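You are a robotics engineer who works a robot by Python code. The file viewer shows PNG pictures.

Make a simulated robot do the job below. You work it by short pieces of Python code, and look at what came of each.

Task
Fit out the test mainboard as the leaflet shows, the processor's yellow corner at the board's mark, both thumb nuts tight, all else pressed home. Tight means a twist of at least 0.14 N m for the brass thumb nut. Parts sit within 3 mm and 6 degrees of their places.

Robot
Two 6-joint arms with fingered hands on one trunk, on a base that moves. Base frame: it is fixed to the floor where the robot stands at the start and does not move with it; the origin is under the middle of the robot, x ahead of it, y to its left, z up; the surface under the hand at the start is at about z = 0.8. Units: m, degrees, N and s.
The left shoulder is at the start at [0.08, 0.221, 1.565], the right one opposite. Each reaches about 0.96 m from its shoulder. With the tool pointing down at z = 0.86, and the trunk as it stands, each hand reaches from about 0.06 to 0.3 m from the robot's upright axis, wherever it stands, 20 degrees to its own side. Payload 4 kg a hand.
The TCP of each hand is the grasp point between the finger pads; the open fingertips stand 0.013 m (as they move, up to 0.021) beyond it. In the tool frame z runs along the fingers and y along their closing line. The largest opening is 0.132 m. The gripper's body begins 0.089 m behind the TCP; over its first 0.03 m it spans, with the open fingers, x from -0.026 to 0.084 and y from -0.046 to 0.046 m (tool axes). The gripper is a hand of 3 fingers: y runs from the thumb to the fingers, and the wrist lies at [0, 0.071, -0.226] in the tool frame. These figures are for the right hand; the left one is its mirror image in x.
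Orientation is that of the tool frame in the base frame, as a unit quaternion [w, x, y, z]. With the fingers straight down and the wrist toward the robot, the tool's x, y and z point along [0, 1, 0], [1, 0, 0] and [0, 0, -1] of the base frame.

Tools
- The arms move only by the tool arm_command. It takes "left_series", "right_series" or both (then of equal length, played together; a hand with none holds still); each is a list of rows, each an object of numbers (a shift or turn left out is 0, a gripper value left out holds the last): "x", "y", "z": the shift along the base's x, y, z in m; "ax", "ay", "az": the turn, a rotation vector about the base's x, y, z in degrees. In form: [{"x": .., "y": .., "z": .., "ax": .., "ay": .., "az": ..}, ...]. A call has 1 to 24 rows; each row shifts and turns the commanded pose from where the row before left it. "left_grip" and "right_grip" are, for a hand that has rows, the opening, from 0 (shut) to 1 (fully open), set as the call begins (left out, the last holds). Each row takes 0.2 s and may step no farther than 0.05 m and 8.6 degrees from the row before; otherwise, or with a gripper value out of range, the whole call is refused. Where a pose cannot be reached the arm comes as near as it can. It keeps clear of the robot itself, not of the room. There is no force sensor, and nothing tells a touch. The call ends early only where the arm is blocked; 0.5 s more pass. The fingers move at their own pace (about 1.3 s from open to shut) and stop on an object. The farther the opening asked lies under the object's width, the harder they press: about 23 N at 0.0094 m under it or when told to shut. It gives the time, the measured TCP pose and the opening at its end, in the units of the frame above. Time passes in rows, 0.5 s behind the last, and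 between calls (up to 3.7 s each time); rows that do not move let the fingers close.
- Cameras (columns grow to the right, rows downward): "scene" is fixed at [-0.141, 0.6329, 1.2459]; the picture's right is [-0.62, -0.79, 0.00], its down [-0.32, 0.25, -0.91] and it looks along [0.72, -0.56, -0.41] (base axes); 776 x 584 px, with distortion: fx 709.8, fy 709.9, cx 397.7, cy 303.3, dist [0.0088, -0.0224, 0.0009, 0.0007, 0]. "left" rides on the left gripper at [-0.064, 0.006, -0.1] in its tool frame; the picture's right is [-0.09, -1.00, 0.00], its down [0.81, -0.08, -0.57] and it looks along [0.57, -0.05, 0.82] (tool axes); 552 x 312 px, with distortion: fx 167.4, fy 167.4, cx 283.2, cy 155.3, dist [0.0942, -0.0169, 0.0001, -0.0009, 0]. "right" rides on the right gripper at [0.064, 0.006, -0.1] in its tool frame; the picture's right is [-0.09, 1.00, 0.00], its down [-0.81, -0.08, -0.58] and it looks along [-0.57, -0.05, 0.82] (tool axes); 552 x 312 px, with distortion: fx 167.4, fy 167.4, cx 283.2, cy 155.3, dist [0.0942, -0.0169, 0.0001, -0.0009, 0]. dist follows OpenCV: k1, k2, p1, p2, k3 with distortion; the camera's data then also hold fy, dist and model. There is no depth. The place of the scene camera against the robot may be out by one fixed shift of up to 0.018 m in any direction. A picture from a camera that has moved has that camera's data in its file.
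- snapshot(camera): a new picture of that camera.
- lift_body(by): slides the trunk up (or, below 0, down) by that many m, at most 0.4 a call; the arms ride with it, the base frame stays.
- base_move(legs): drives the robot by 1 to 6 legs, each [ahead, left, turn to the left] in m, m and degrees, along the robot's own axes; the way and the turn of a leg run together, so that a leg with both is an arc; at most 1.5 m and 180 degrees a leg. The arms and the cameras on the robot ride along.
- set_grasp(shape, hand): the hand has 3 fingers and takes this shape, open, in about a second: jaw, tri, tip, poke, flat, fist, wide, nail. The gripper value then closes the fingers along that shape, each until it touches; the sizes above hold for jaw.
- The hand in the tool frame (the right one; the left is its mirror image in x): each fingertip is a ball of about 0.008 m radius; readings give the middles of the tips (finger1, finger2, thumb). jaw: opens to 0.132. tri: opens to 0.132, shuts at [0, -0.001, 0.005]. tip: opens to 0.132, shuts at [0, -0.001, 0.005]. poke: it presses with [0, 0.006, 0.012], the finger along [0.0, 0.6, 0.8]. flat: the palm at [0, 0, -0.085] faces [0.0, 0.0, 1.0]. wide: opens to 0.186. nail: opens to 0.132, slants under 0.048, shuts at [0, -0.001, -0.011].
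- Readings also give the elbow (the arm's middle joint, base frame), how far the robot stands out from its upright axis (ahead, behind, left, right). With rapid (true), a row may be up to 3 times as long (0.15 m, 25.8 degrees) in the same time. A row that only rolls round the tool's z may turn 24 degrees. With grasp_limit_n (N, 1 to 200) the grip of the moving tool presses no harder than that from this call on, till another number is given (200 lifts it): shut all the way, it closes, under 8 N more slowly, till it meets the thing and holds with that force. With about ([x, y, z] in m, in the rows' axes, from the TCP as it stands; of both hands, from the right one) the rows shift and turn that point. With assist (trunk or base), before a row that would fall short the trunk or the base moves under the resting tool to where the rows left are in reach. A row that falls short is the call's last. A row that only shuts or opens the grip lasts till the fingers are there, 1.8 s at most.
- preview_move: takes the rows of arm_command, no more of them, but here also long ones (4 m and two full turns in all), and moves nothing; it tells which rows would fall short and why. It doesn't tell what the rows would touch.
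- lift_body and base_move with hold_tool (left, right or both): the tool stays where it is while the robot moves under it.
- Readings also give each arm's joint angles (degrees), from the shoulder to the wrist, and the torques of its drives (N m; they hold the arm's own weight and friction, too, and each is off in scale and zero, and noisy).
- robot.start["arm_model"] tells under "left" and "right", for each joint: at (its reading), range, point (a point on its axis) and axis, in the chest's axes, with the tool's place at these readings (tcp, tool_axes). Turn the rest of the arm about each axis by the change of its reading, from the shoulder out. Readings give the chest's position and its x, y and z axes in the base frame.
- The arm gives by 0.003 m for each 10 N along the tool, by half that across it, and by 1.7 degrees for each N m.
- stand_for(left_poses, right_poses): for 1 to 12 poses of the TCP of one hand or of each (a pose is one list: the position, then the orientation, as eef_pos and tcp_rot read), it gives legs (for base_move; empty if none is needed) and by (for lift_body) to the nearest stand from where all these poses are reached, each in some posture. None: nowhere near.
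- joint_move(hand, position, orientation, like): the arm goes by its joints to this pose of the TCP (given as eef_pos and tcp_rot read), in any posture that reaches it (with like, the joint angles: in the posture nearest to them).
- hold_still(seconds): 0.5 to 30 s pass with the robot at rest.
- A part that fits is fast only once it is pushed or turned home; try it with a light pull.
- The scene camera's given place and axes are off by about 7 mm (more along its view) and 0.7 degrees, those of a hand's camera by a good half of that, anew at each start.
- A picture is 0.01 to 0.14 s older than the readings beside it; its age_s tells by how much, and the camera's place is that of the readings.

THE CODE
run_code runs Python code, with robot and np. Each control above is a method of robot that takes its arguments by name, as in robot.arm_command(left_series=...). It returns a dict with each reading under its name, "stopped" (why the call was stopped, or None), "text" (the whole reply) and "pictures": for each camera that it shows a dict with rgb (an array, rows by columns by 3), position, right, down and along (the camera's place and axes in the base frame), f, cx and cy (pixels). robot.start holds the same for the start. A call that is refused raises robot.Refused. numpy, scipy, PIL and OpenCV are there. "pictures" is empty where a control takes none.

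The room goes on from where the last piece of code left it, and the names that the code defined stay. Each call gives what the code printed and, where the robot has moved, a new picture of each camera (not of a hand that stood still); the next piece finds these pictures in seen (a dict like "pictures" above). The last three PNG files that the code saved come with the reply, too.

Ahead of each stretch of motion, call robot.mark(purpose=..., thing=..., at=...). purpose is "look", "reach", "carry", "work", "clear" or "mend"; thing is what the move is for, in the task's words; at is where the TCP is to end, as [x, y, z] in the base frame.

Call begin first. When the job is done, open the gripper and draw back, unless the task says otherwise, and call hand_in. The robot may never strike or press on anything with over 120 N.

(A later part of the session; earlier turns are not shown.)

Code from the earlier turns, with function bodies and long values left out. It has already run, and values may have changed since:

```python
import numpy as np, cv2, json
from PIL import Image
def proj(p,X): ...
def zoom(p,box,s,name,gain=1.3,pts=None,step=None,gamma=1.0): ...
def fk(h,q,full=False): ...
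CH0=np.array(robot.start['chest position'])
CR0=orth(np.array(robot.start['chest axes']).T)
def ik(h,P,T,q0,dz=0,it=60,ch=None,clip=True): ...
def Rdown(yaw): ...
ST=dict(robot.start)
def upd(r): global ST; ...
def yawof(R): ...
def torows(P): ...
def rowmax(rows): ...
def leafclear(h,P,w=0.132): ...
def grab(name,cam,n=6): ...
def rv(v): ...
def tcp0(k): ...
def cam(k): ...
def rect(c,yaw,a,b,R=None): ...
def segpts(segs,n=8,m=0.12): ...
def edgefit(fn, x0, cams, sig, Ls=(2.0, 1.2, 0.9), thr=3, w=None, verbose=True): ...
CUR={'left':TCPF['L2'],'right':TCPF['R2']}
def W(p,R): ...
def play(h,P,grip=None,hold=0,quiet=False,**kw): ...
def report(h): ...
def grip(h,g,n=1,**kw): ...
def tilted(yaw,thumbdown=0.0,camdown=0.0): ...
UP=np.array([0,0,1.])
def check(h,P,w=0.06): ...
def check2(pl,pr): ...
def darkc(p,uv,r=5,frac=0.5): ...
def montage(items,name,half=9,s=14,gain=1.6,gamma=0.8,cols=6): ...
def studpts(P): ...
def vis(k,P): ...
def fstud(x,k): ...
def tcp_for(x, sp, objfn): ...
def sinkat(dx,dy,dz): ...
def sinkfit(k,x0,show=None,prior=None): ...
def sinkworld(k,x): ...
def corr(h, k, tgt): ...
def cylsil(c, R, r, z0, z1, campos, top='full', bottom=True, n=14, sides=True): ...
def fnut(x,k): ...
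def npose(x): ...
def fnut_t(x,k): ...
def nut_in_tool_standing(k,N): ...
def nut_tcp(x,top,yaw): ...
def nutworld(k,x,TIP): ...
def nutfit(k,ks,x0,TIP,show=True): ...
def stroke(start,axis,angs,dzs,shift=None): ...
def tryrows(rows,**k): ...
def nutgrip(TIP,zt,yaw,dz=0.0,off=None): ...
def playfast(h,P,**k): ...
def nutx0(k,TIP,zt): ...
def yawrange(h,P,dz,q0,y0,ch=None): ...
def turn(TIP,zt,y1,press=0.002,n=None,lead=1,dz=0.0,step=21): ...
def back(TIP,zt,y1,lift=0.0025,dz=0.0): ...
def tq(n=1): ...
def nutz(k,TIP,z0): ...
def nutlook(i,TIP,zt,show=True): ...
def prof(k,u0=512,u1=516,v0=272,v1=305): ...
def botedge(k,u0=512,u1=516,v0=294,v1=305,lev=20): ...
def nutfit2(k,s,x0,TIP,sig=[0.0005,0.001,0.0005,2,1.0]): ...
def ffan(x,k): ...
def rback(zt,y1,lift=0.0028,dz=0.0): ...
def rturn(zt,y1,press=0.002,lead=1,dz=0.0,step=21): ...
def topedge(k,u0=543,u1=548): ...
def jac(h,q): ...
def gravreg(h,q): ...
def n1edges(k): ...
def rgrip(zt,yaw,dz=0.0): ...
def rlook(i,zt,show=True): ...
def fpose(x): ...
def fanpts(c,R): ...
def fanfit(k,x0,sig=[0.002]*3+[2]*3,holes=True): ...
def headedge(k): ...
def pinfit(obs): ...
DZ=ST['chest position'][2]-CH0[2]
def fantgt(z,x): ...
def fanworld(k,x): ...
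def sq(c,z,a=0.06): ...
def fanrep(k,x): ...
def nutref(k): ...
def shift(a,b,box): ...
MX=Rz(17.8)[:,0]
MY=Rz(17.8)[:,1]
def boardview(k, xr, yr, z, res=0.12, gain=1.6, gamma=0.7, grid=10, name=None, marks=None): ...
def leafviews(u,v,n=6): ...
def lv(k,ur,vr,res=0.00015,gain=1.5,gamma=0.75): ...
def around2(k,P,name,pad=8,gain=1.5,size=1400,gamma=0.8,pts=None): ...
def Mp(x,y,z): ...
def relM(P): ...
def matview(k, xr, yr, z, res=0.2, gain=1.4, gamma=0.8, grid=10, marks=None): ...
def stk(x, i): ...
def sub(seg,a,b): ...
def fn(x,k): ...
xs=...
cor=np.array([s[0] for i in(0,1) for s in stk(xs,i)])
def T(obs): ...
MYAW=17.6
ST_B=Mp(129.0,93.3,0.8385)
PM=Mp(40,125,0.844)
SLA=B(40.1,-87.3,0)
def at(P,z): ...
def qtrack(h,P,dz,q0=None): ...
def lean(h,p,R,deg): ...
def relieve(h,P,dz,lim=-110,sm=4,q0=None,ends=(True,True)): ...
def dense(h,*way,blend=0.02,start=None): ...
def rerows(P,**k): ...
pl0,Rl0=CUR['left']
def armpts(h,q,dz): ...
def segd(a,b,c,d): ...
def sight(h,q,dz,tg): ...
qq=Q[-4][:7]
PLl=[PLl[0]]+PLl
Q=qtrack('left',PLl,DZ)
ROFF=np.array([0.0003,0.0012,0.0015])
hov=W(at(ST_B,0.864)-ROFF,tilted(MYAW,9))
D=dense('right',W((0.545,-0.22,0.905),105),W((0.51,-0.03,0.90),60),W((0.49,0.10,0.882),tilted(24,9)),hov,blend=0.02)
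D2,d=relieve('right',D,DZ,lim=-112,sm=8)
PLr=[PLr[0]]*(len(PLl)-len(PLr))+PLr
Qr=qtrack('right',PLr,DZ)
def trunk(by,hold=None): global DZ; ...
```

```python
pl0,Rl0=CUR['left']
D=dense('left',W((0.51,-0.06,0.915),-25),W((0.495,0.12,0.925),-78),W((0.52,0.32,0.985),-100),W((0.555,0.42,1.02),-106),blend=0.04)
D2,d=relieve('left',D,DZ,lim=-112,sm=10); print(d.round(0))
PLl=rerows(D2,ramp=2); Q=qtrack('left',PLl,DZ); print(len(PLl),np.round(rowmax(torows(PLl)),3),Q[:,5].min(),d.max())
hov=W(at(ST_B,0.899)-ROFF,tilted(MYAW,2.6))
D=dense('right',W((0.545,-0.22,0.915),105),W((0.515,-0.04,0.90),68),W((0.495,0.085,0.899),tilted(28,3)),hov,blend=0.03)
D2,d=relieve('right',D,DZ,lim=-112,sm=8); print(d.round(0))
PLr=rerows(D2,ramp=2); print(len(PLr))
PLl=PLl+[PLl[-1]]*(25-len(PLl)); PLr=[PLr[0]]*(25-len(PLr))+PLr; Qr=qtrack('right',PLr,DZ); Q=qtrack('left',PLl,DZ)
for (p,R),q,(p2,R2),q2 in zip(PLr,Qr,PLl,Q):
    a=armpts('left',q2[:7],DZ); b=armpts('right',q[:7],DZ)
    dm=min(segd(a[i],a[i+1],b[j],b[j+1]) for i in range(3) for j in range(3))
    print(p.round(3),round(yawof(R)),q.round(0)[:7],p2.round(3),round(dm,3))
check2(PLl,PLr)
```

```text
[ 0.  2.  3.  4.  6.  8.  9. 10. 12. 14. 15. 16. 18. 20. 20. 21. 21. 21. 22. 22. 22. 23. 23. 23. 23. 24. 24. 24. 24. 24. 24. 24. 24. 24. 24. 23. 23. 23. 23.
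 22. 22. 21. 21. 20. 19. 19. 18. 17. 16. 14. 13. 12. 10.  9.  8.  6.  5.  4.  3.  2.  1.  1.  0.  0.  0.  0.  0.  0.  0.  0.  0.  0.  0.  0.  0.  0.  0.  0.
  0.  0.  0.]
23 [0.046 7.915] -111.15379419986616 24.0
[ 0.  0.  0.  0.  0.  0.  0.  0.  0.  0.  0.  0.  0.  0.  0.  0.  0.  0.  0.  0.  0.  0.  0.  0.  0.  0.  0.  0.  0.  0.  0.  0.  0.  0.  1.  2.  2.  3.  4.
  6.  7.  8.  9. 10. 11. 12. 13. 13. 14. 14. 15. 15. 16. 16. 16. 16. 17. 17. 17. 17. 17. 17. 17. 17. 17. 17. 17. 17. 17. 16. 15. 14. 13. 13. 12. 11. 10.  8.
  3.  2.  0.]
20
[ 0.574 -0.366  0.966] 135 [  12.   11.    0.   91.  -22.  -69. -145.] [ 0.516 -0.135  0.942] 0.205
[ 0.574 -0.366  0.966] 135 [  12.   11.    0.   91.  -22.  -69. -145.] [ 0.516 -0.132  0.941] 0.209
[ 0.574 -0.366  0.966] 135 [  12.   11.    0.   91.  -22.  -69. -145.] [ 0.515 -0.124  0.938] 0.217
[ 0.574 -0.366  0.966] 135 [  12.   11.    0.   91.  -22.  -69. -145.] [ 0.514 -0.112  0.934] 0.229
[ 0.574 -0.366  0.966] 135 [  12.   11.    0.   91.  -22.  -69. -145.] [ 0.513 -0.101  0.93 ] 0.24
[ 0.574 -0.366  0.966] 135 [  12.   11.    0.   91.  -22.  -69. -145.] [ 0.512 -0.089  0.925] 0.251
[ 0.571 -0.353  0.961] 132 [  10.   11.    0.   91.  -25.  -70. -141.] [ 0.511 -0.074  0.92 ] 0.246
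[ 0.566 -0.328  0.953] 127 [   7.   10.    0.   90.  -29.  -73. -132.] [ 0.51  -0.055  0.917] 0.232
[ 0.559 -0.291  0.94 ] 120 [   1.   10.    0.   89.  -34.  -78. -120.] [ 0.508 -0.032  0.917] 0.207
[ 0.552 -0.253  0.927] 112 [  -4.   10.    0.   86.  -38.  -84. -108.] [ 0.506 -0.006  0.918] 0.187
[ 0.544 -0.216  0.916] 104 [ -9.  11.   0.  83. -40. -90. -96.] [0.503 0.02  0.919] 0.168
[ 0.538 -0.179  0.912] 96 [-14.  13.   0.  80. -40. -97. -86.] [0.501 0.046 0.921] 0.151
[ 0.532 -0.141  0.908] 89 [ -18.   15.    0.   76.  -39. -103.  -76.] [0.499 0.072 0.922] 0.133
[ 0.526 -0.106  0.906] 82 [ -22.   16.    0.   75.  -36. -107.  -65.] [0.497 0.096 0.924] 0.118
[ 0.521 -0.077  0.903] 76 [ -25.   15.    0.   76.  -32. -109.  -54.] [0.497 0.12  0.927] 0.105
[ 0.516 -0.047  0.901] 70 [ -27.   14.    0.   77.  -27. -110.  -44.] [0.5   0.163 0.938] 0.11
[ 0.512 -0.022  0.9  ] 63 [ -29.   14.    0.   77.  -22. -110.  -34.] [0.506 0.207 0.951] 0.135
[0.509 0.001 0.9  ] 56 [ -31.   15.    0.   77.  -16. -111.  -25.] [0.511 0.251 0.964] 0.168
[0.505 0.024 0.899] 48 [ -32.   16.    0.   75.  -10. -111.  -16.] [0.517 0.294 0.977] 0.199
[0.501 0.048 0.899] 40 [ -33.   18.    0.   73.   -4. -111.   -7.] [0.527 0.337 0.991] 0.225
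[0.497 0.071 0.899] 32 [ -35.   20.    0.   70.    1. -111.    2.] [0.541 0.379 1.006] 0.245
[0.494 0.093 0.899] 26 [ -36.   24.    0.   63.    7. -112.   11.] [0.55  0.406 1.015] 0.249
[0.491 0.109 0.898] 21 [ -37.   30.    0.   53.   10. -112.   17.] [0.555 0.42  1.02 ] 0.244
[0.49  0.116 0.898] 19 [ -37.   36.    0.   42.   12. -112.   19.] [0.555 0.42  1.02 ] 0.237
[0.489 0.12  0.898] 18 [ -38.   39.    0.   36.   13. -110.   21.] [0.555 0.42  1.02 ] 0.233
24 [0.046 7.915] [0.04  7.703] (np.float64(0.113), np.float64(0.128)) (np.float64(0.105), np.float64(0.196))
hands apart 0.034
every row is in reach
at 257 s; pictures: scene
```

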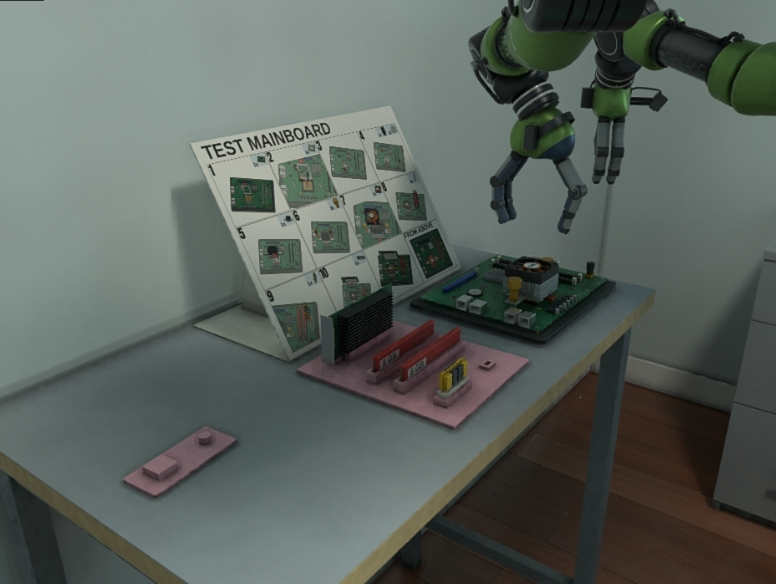

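```python
D=dense('left',W((0.51,-0.06,0.915),-25),W((0.495,0.12,0.925),-78),W((0.52,0.32,0.985),-100),W((0.555,0.42,1.02),-106),blend=0.04)
D2,d=relieve('left',D,DZ,lim=-112,sm=10); PLl=rerows(D2,ramp=2)
play('left',PLl,grip=0.28)
D=dense('right',W((0.545,-0.22,0.915),113),W((0.52,-0.04,0.90),88),W((0.498,0.08,0.897),tilted(52,3)),hov,blend=0.03)
D2,d=relieve('right',D,DZ,lim=-112,sm=8); print(d.round(0))
PLr=rerows(D2,ramp=2); Qr=qtrack('right',PLr,DZ); print(Qr[:,5].round(0),Qr[:,3].round(0)); check('right',PLr,0.02)
```

```text
left t=262.7 p=[0.5538 0.4197 1.0196] err(mm)=[-1.2 -0.3 -0.4] yaw=254.13 tilt=[ 0.11 -0.02] w=0.0356 q=[16.1, 15.3, 0.0, 95.0, -33.0, -86.6, -127.1] stop=None
   > left joints allow a turn about the tool's z of: [40.0, -50.0]
[ 0.  0.  0.  0.  0.  0.  0.  0.  0.  0.  0.  0.  0.  0.  0.  0.  0.  0.  0.  0.  0.  0.  0.  0.  0.  0.  0.  0.  0.  0.  0.  0.  0.  0.  0.  0.  1.  1.  2.
  3.  3.  4.  5.  6.  7.  8.  9.  9. 10. 10. 10. 11. 11. 11. 11. 12. 12. 12. 12. 12. 12. 12. 12. 12. 12. 12. 12. 12. 12. 12. 12. 12. 11. 10.  9.  8.  6.  4.
  3.  2.  0.]
[ -69.  -70.  -72.  -77.  -82.  -89.  -96. -102. -107. -109. -110. -111. -111. -111. -112. -112. -111. -112. -111. -110.] [91. 91. 91. 89. 86. 83. 80. 75. 69. 68. 69. 69. 67. 65. 63. 61. 59. 50. 42. 36.]
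rows 19 max [0.047 8.033] leaf (np.float64(0.117), np.float64(0.196))
every row is in reach
at 263 s; pictures: scene, left
```

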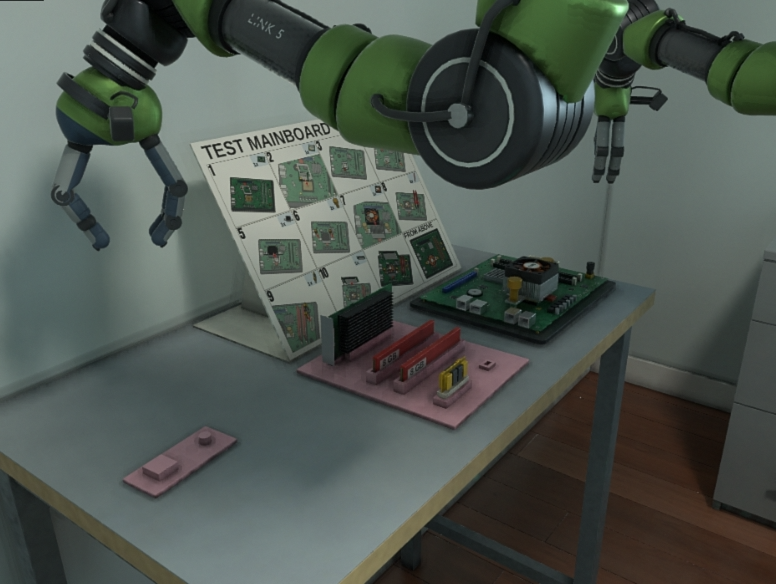

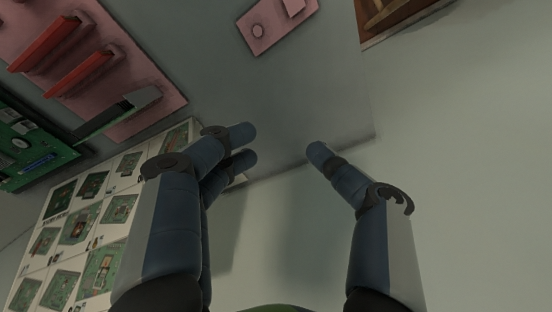

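```python
grab('L109','left'); grab('S109','scene',n=10)
robot.mark(purpose='reach',thing='RAM stick',at=at(ST_B,0.836).round(4).tolist())
play('right',PLr,grip=0.018/0.132)
grab('R110','right'); grab('S110','scene')
print(ST['right_fingertips'])
zoom(R110,(150,0,450,260),5,'b.png',gain=1.5,step=20,gamma=0.8,pts=proj(cam('R110'),cor))
```

```text
right t=267.9 p=[0.489  0.1237 0.8985] err(mm)=[-0.   3.6  1. ] yaw=17.98 tilt=[2.28 0.61] w=0.0187 q=[-38.0, 38.9, 0.0, 37.4, 12.8, -111.6, 21.1] stop=None
   > right joints allow a turn about the tool's z of: [150.0, -190.0]
[[0.0119, 0.0158, 0.0044], [-0.0115, 0.0169, 0.0054], [0.0005, -0.0182, 0.0044]]
at 268 s; pictures: scene, right, b.png
```

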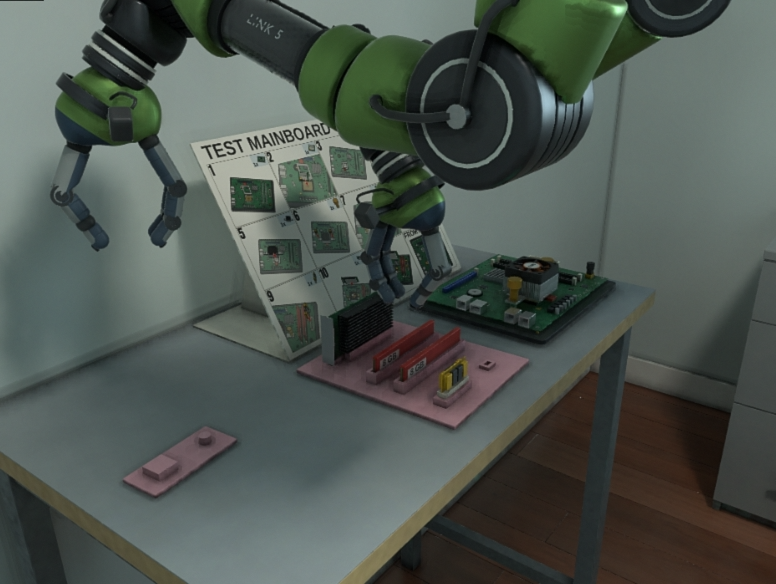

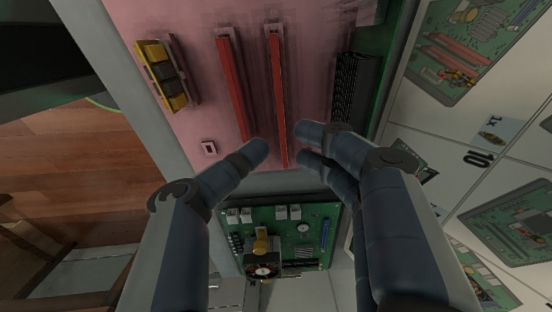

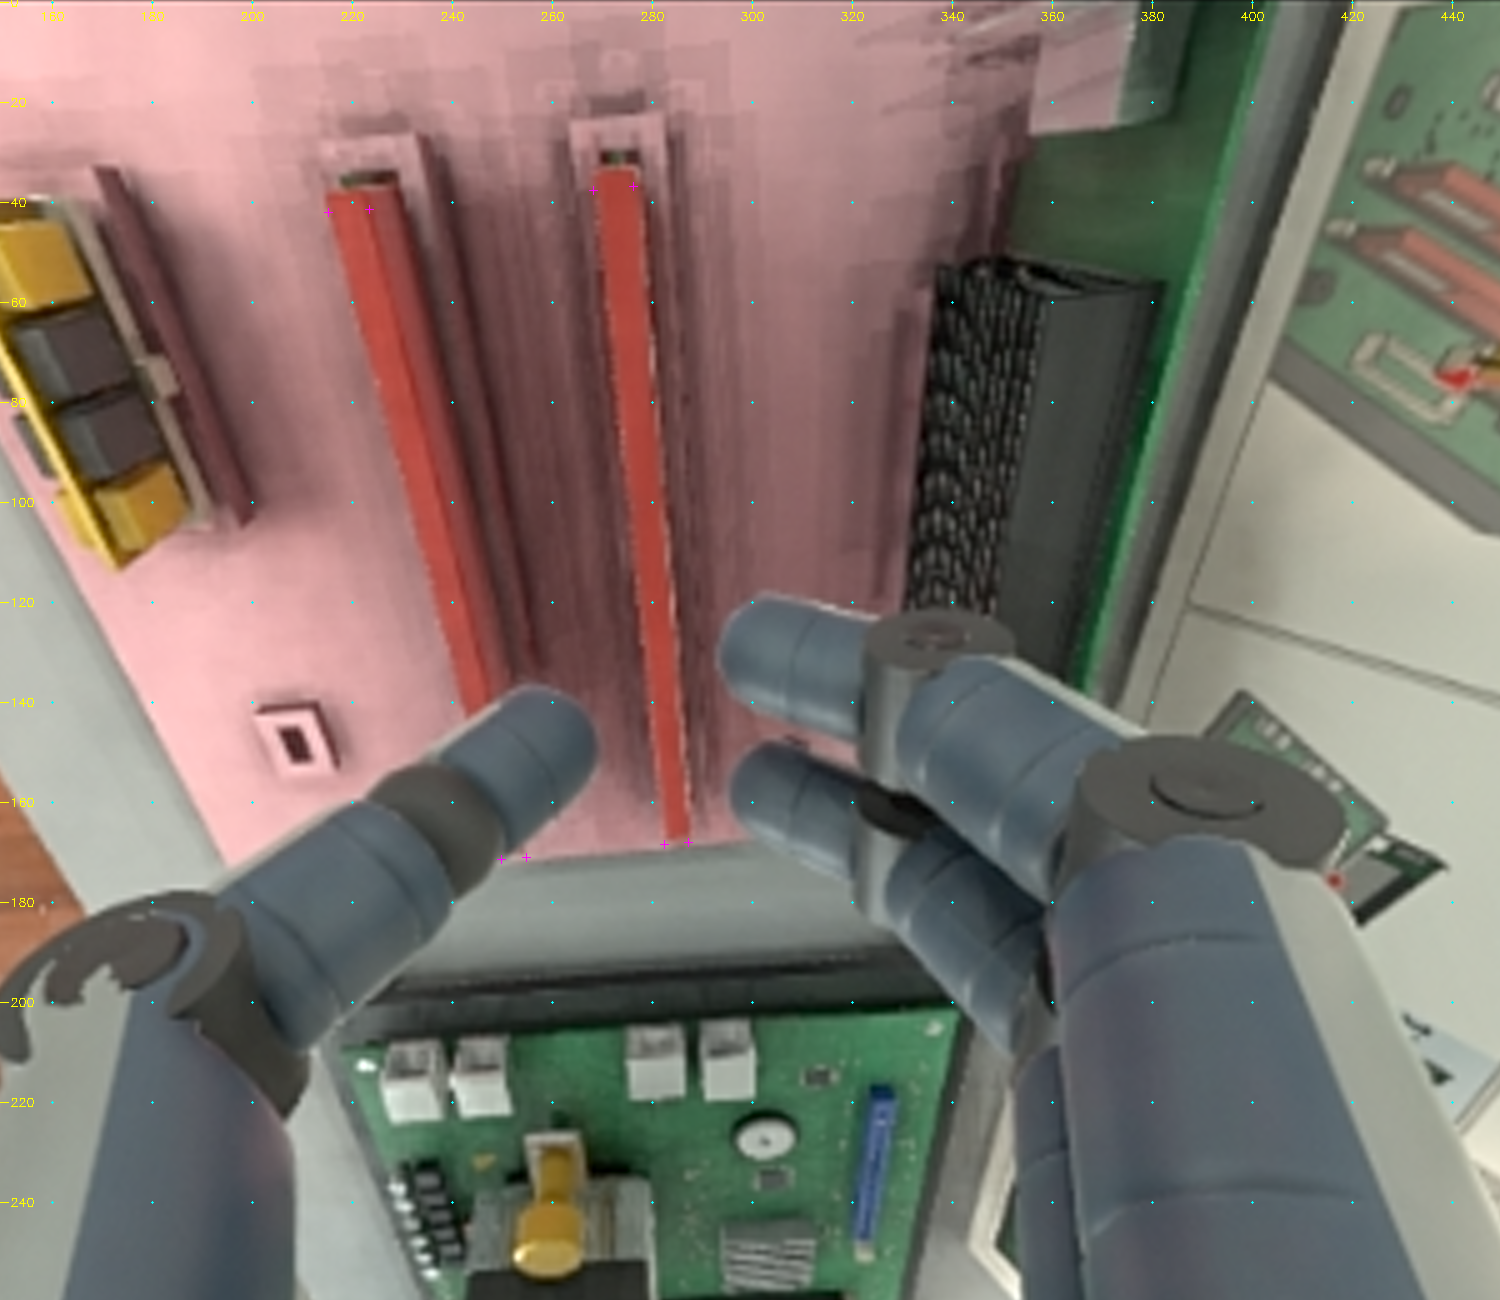

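```python
Image.fromarray(lv('R110',(0.01,0.12),(0.0,0.1),res=0.0001,gain=1.5,gamma=0.8)).save('a.png')
def fn2(x,k):  # both sticks, as R110 sees them
    segs=[];ends=[]
    l,n,r,f=stk(x,1); segs+=[n,f]; ends+=[l,r]
    l,n,r,f=stk(x,0); segs+=[sub(n,0,0.6)]; ends+=[l]
    P,T_=segpts(segs,n=14,m=0.05); P2,T2=segpts(ends,n=4,m=0.3); return np.vstack([P,P2]),np.vstack([T_,T2])
x0=xs.copy(); x0[2]+=2; x0[0]+=0.5;x0[1]+=0.7
xs2=edgefit(fn2,x0,{'R110':cam('R110')},[3,3,3,3,1,0.0003,1],Ls=(3,2.0,1.2))
cor2=np.array([s[0] for i in(0,1) for s in stk(xs2,i)])
around2('R110',cor2,'b.png',pts=cor2,pad=14)
print('tcp',relM(tcp0('R110')[0]))
```

```text
fit [90.08252, 129.60923, 95.36675, 129.01526, 7.2065, 0.83847, -0.19608] sd [0.13766, 0.07036, 0.17301, 0.34684, 0.12425, 0.0003, 0.09991] rms px 0.28 {'R110': '54/54'}
tcp [[129.15  95.56 899.42]]
at 268 s; pictures: a.png, b.png
```

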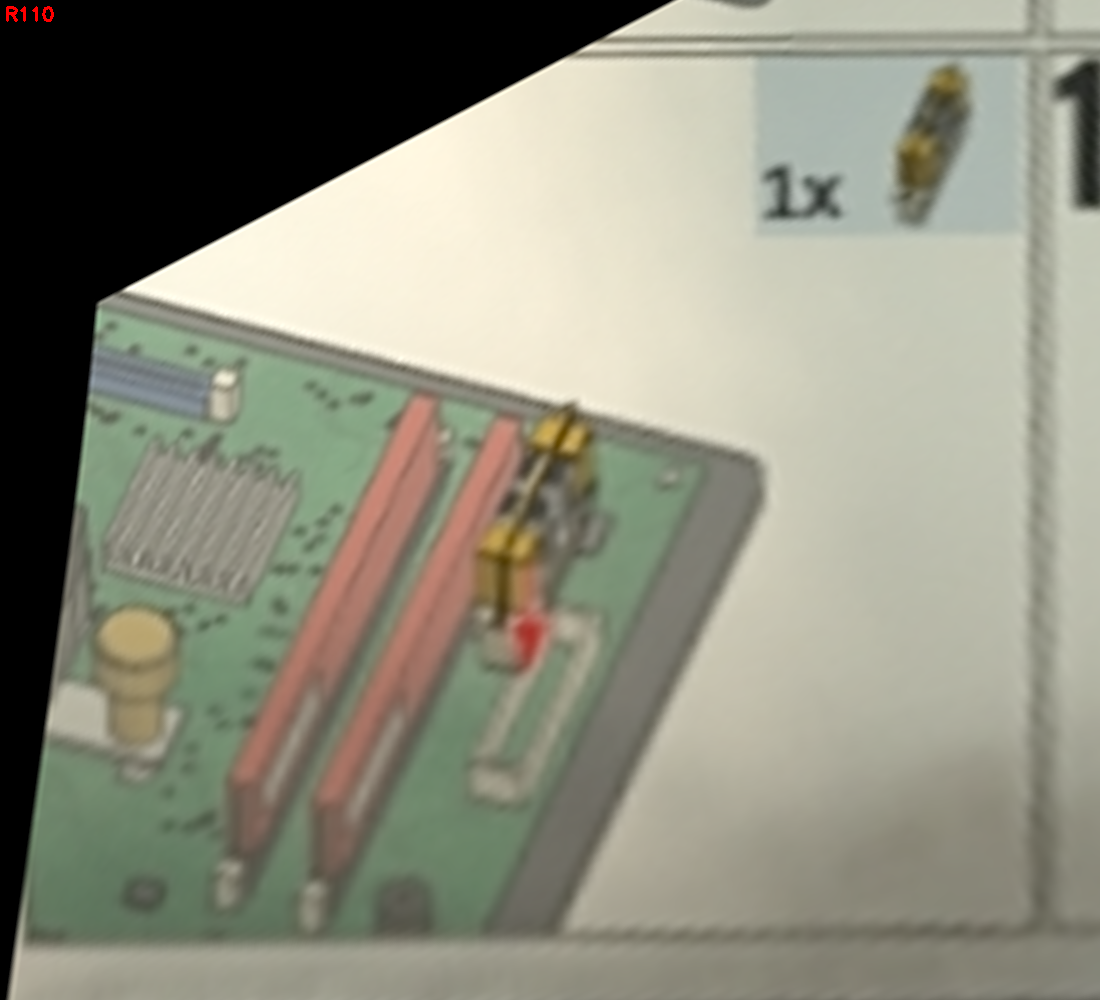

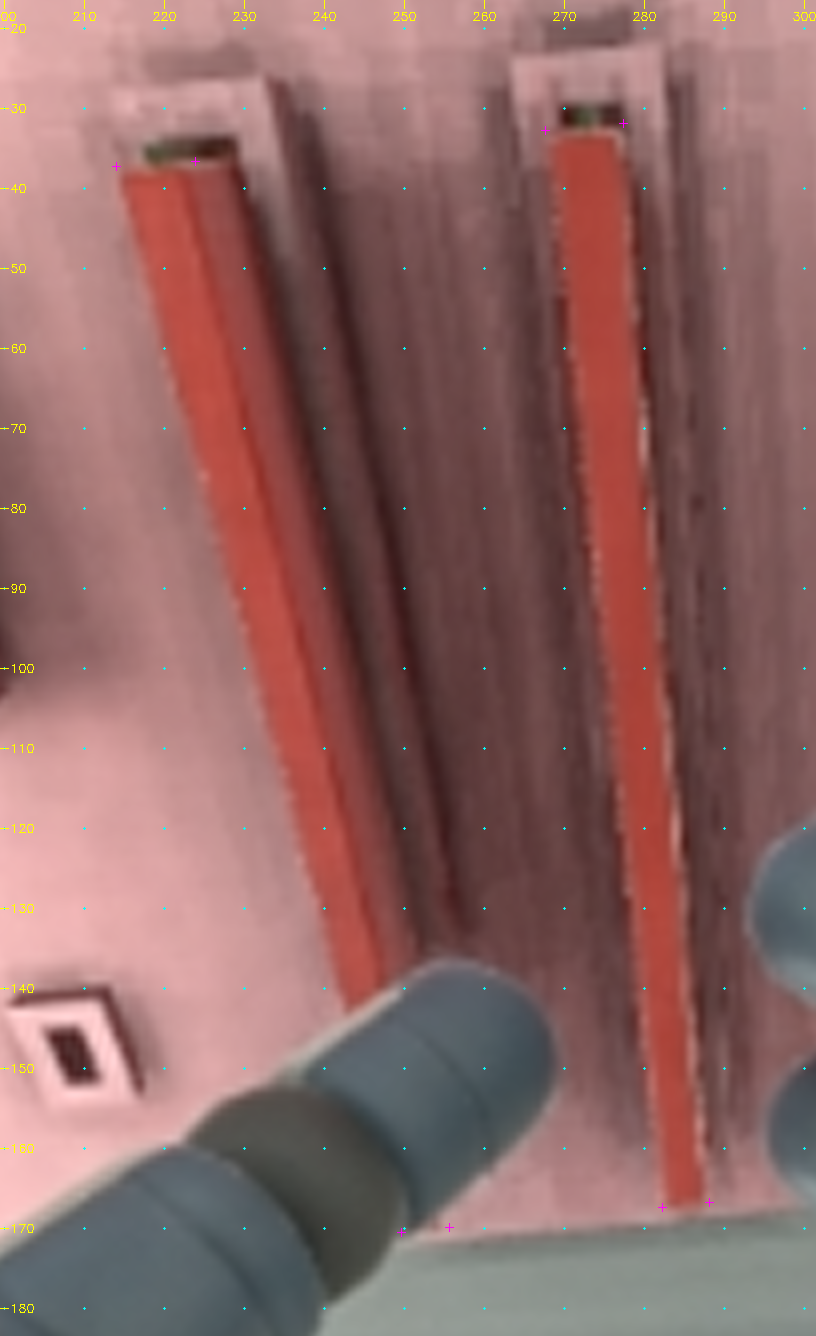

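```python
trunk(-0.0635)
grab('R111','right')
def spose(x):  # stick in the tool: top-face centre; stick X = across (tool y), Y = along (tool x), Z up
    return np.array(x[:3]),rv(np.radians(x[3:6]))@np.array([[0,1,0],[1,0,0],[0,0,-1.]]).T
def fn3(x,k):
    l,n,r,f=rect(Mp(x[0],x[1],x[2]),17.8+x[3],x[4]*1e-3,0.129)
    P,T_=segpts([sub(n,0,0.35),sub(n,0.68,1),sub(f,0,0.22),sub(f,0.68,1)],n=10,m=0.08); P2,T2=segpts([l,r],n=4,m=0.3); return np.vstack([P,P2]),np.vstack([T_,T2])
x3=edgefit(fn3,[129.6,95.4,0.8385,-0.2,6.8],{'R111':cam('R111')},[3,3,0.003,1,1],Ls=(3,2.0,1.2))
print('tcp',relM(tcp0('R111')[0]),ST['right_fingertips'])
c3=np.array([s[0] for s in rect(Mp(*x3[:3]),17.8+x3[3],x3[4]*1e-3,0.129)])
around2('R111',c3,'b.png',pts=c3,pad=50)
```

```text
trunk moved -0.0641 DZ -0.1136
left t=269.3 p=[0.5535 0.4212 0.9562] err(mm)=[-1.5  1.2  0.3] yaw=254.13 tilt=[ 0.23 -0.03] w=0.0356 q=[16.1, 15.2, 0.0, 95.2, -33.1, -86.8, -127.1] stop=None
right t=269.3 p=[0.4886 0.1232 0.836 ] err(mm)=[-0.4  3.1  2.6] yaw=17.98 tilt=[2.28 0.61] w=0.0187 q=[-38.0, 38.9, 0.0, 37.4, 12.8, -111.5, 21.1] stop=None
fit [129.42578, 94.56613, 0.83929, -0.21495, 6.81945] sd [0.05716, 0.07735, 0.00015, 0.0719, 0.08133] rms px 0.48 {'R111': '48/48'}
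tcp [[129.29  95.02 836.13]] [[0.0119, 0.0158, 0.0044], [-0.0115, 0.0169, 0.0054], [0.0005, -0.0182, 0.0044]]
at 269 s; pictures: scene, right, left, b.png
```

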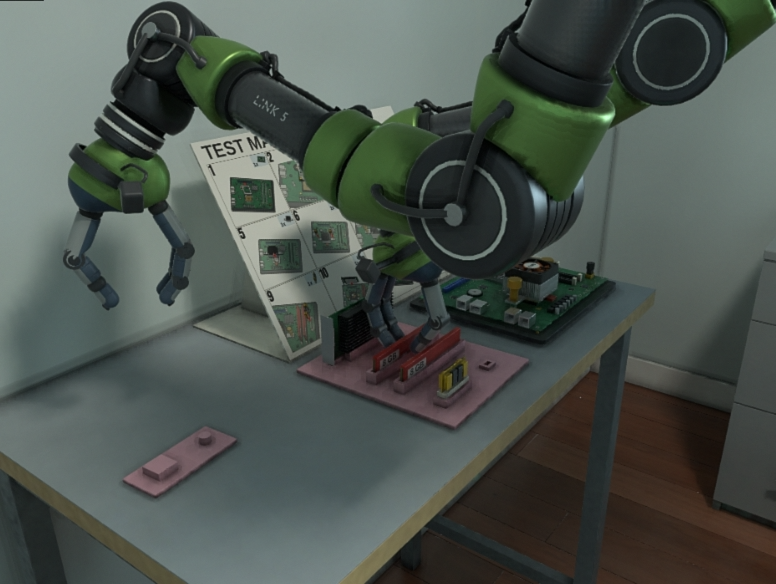

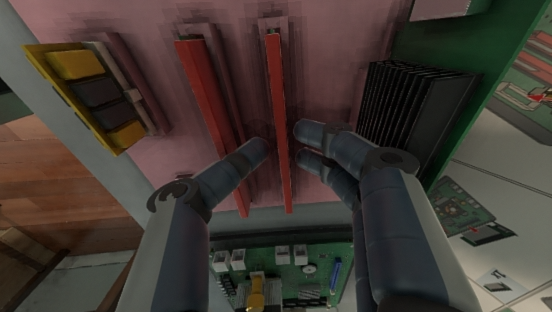

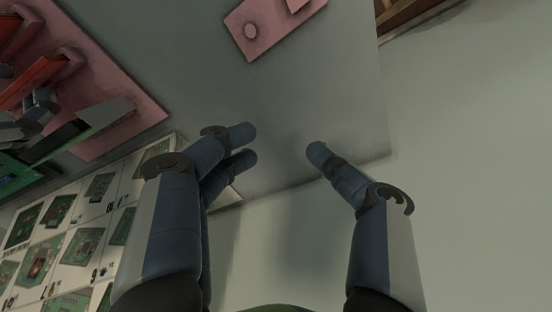

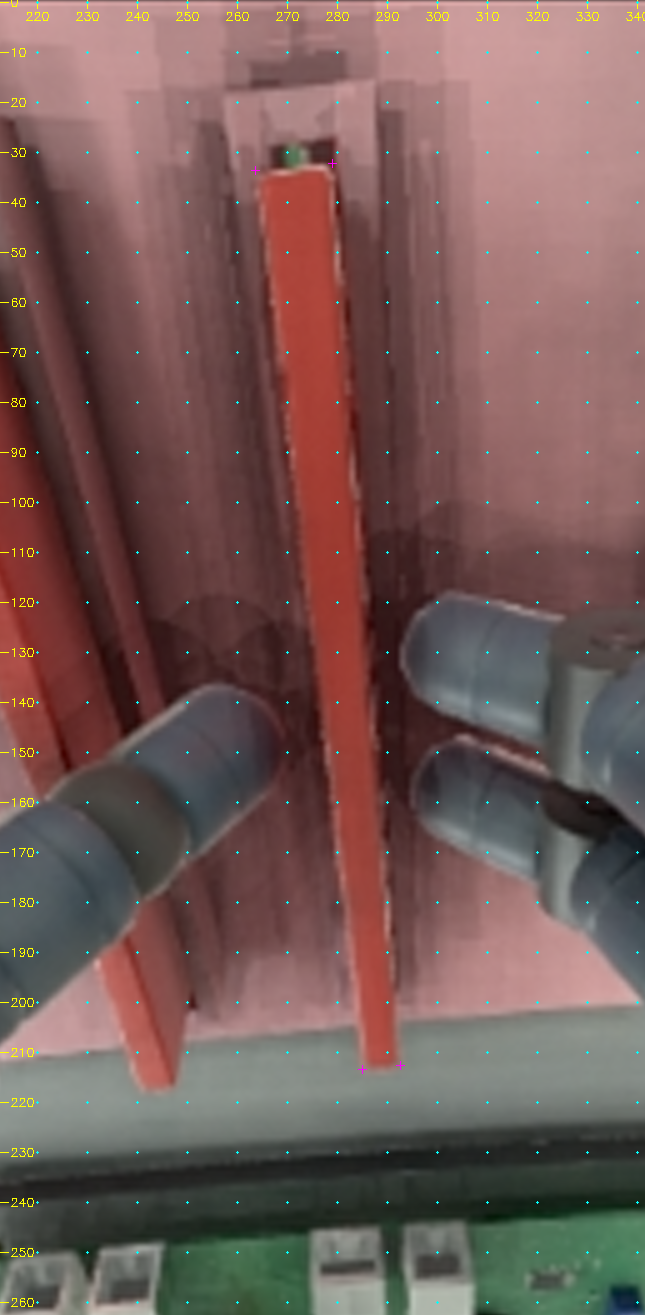

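```python
p,R=CUR['right']
play('right',[(p,R),(p+0.0008*MX,R),(p+0.0008*MX,R)],grip=0.0,grasp_limit_n=15)
grab('R112','right'); print(ST['right_fingertips'],ST['right_joint torques'])
x3b=edgefit(fn3,x3,{'R112':cam('R112')},[3,3,0.003,1,1],Ls=(3,2.0,1.2)); print('tcp',relM(tcp0('R112')[0]))
c3=np.array([s[0] for s in rect(Mp(*x3b[:3]),17.8+x3b[3],x3b[4]*1e-3,0.129)])
zoom(R112,(220,10,340,230),6,'b.png',gain=1.5,gamma=0.8,pts=proj(cam('R112'),c3))
```

```text
right t=270.6 p=[0.4905 0.1234 0.836 ] err(mm)=[0.7 3.1 2.6] yaw=17.98 tilt=[2.28 0.61] w=0.0039 q=[-38.0, 39.3, 0.0, 36.7, 12.8, -111.2, 21.0] stop=None
   > right joints allow a turn about the tool's z of: [150.0, -190.0]
[[0.0121, 0.0081, 0.0046], [-0.012, 0.0085, 0.005], [-0.001, -0.0102, 0.0032]] [0.87, 20.43, 0.0, 5.22, 0.48, -0.96, -0.22]
fit [130.23772, 94.93345, 0.83983, -0.36388, 6.70883] sd [0.04131, 0.04977, 0.00013, 0.0502, 0.07465] rms px 0.44 {'R112': '48/48'}
tcp [[131.23  95.6  836.4 ]]
at 271 s; pictures: scene, right, b.png
```

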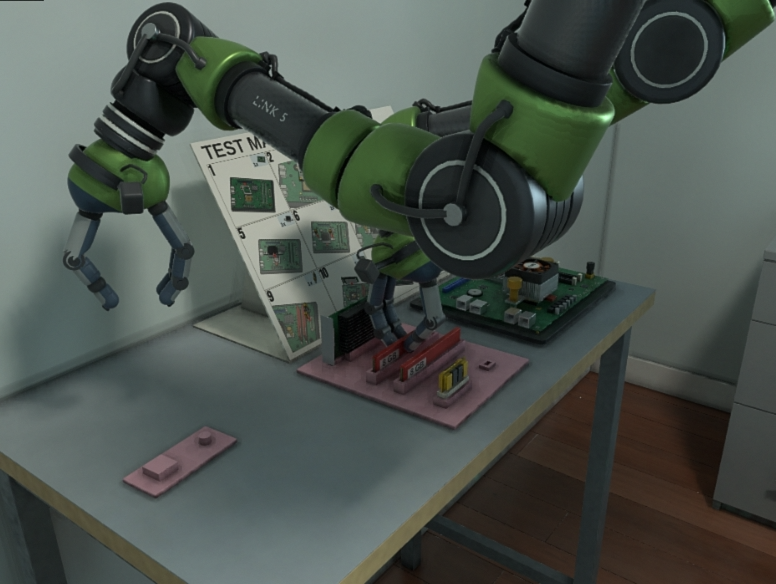

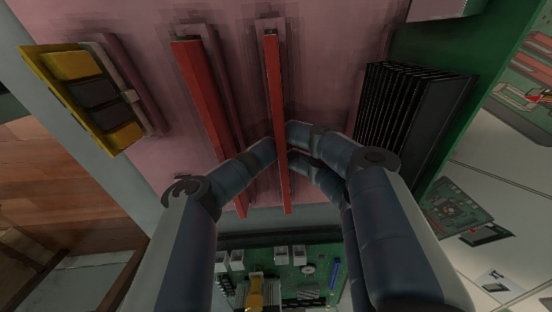

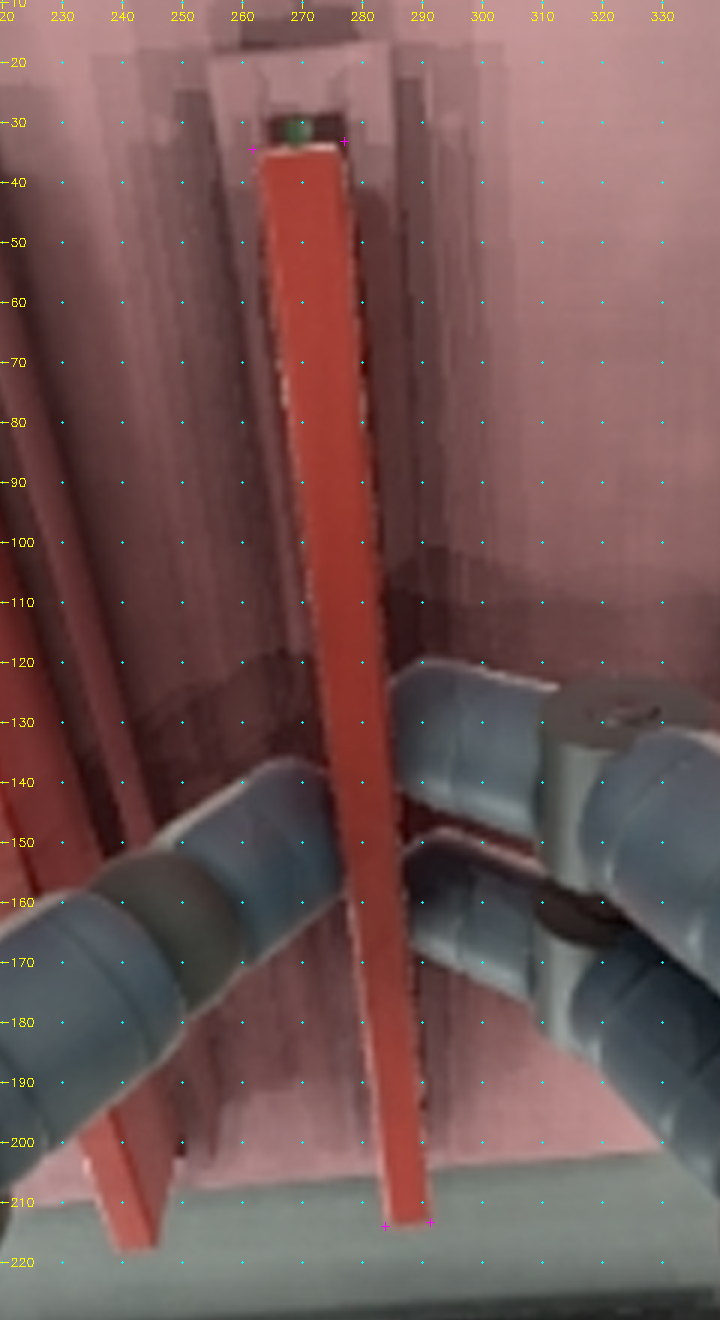

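```python
robot.mark(purpose='carry',thing='RAM stick',at=at(SLA,0.85).round(4).tolist())
trunk(0.082)
grab('R113','right'); grab('S113','scene',n=14); grab('L113','left'); print(ST['right_fingertips'])
zoom(R113,(220,10,340,230),6,'b.png',gain=1.5,gamma=0.8)
Pt=tcp0('R113')[0]
bx=np.array([Pt+a*MY+b*UP for a in(-0.075,0.075) for b in(0.008,-0.04)])
around2('S113',bx,'a.png',gain=1.7,gamma=0.8); around2('L113',bx,'c.png',gain=1.7,gamma=0.8)
```

```text
trunk moved 0.0808 DZ -0.0328
left t=272.3 p=[0.5544 0.4218 1.0367] err(mm)=[-0.6  1.8  0. ] yaw=254.13 tilt=[ 0.21 -0.15] w=0.0356 q=[16.1, 15.3, 0.0, 95.1, -33.0, -86.7, -127.1] stop=None
right t=272.3 p=[0.4892 0.1235 0.9171] err(mm)=[-0.6  3.2  2.9] yaw=17.98 tilt=[2.28 0.61] w=0.0040 q=[-38.0, 39.3, 0.0, 36.8, 12.8, -111.3, 21.0] stop=None
[[0.0121, 0.0081, 0.0046], [-0.012, 0.0085, 0.005], [-0.001, -0.0102, 0.0032]]
at 272 s; pictures: scene, right, left, b.png, a.png, c.png
```

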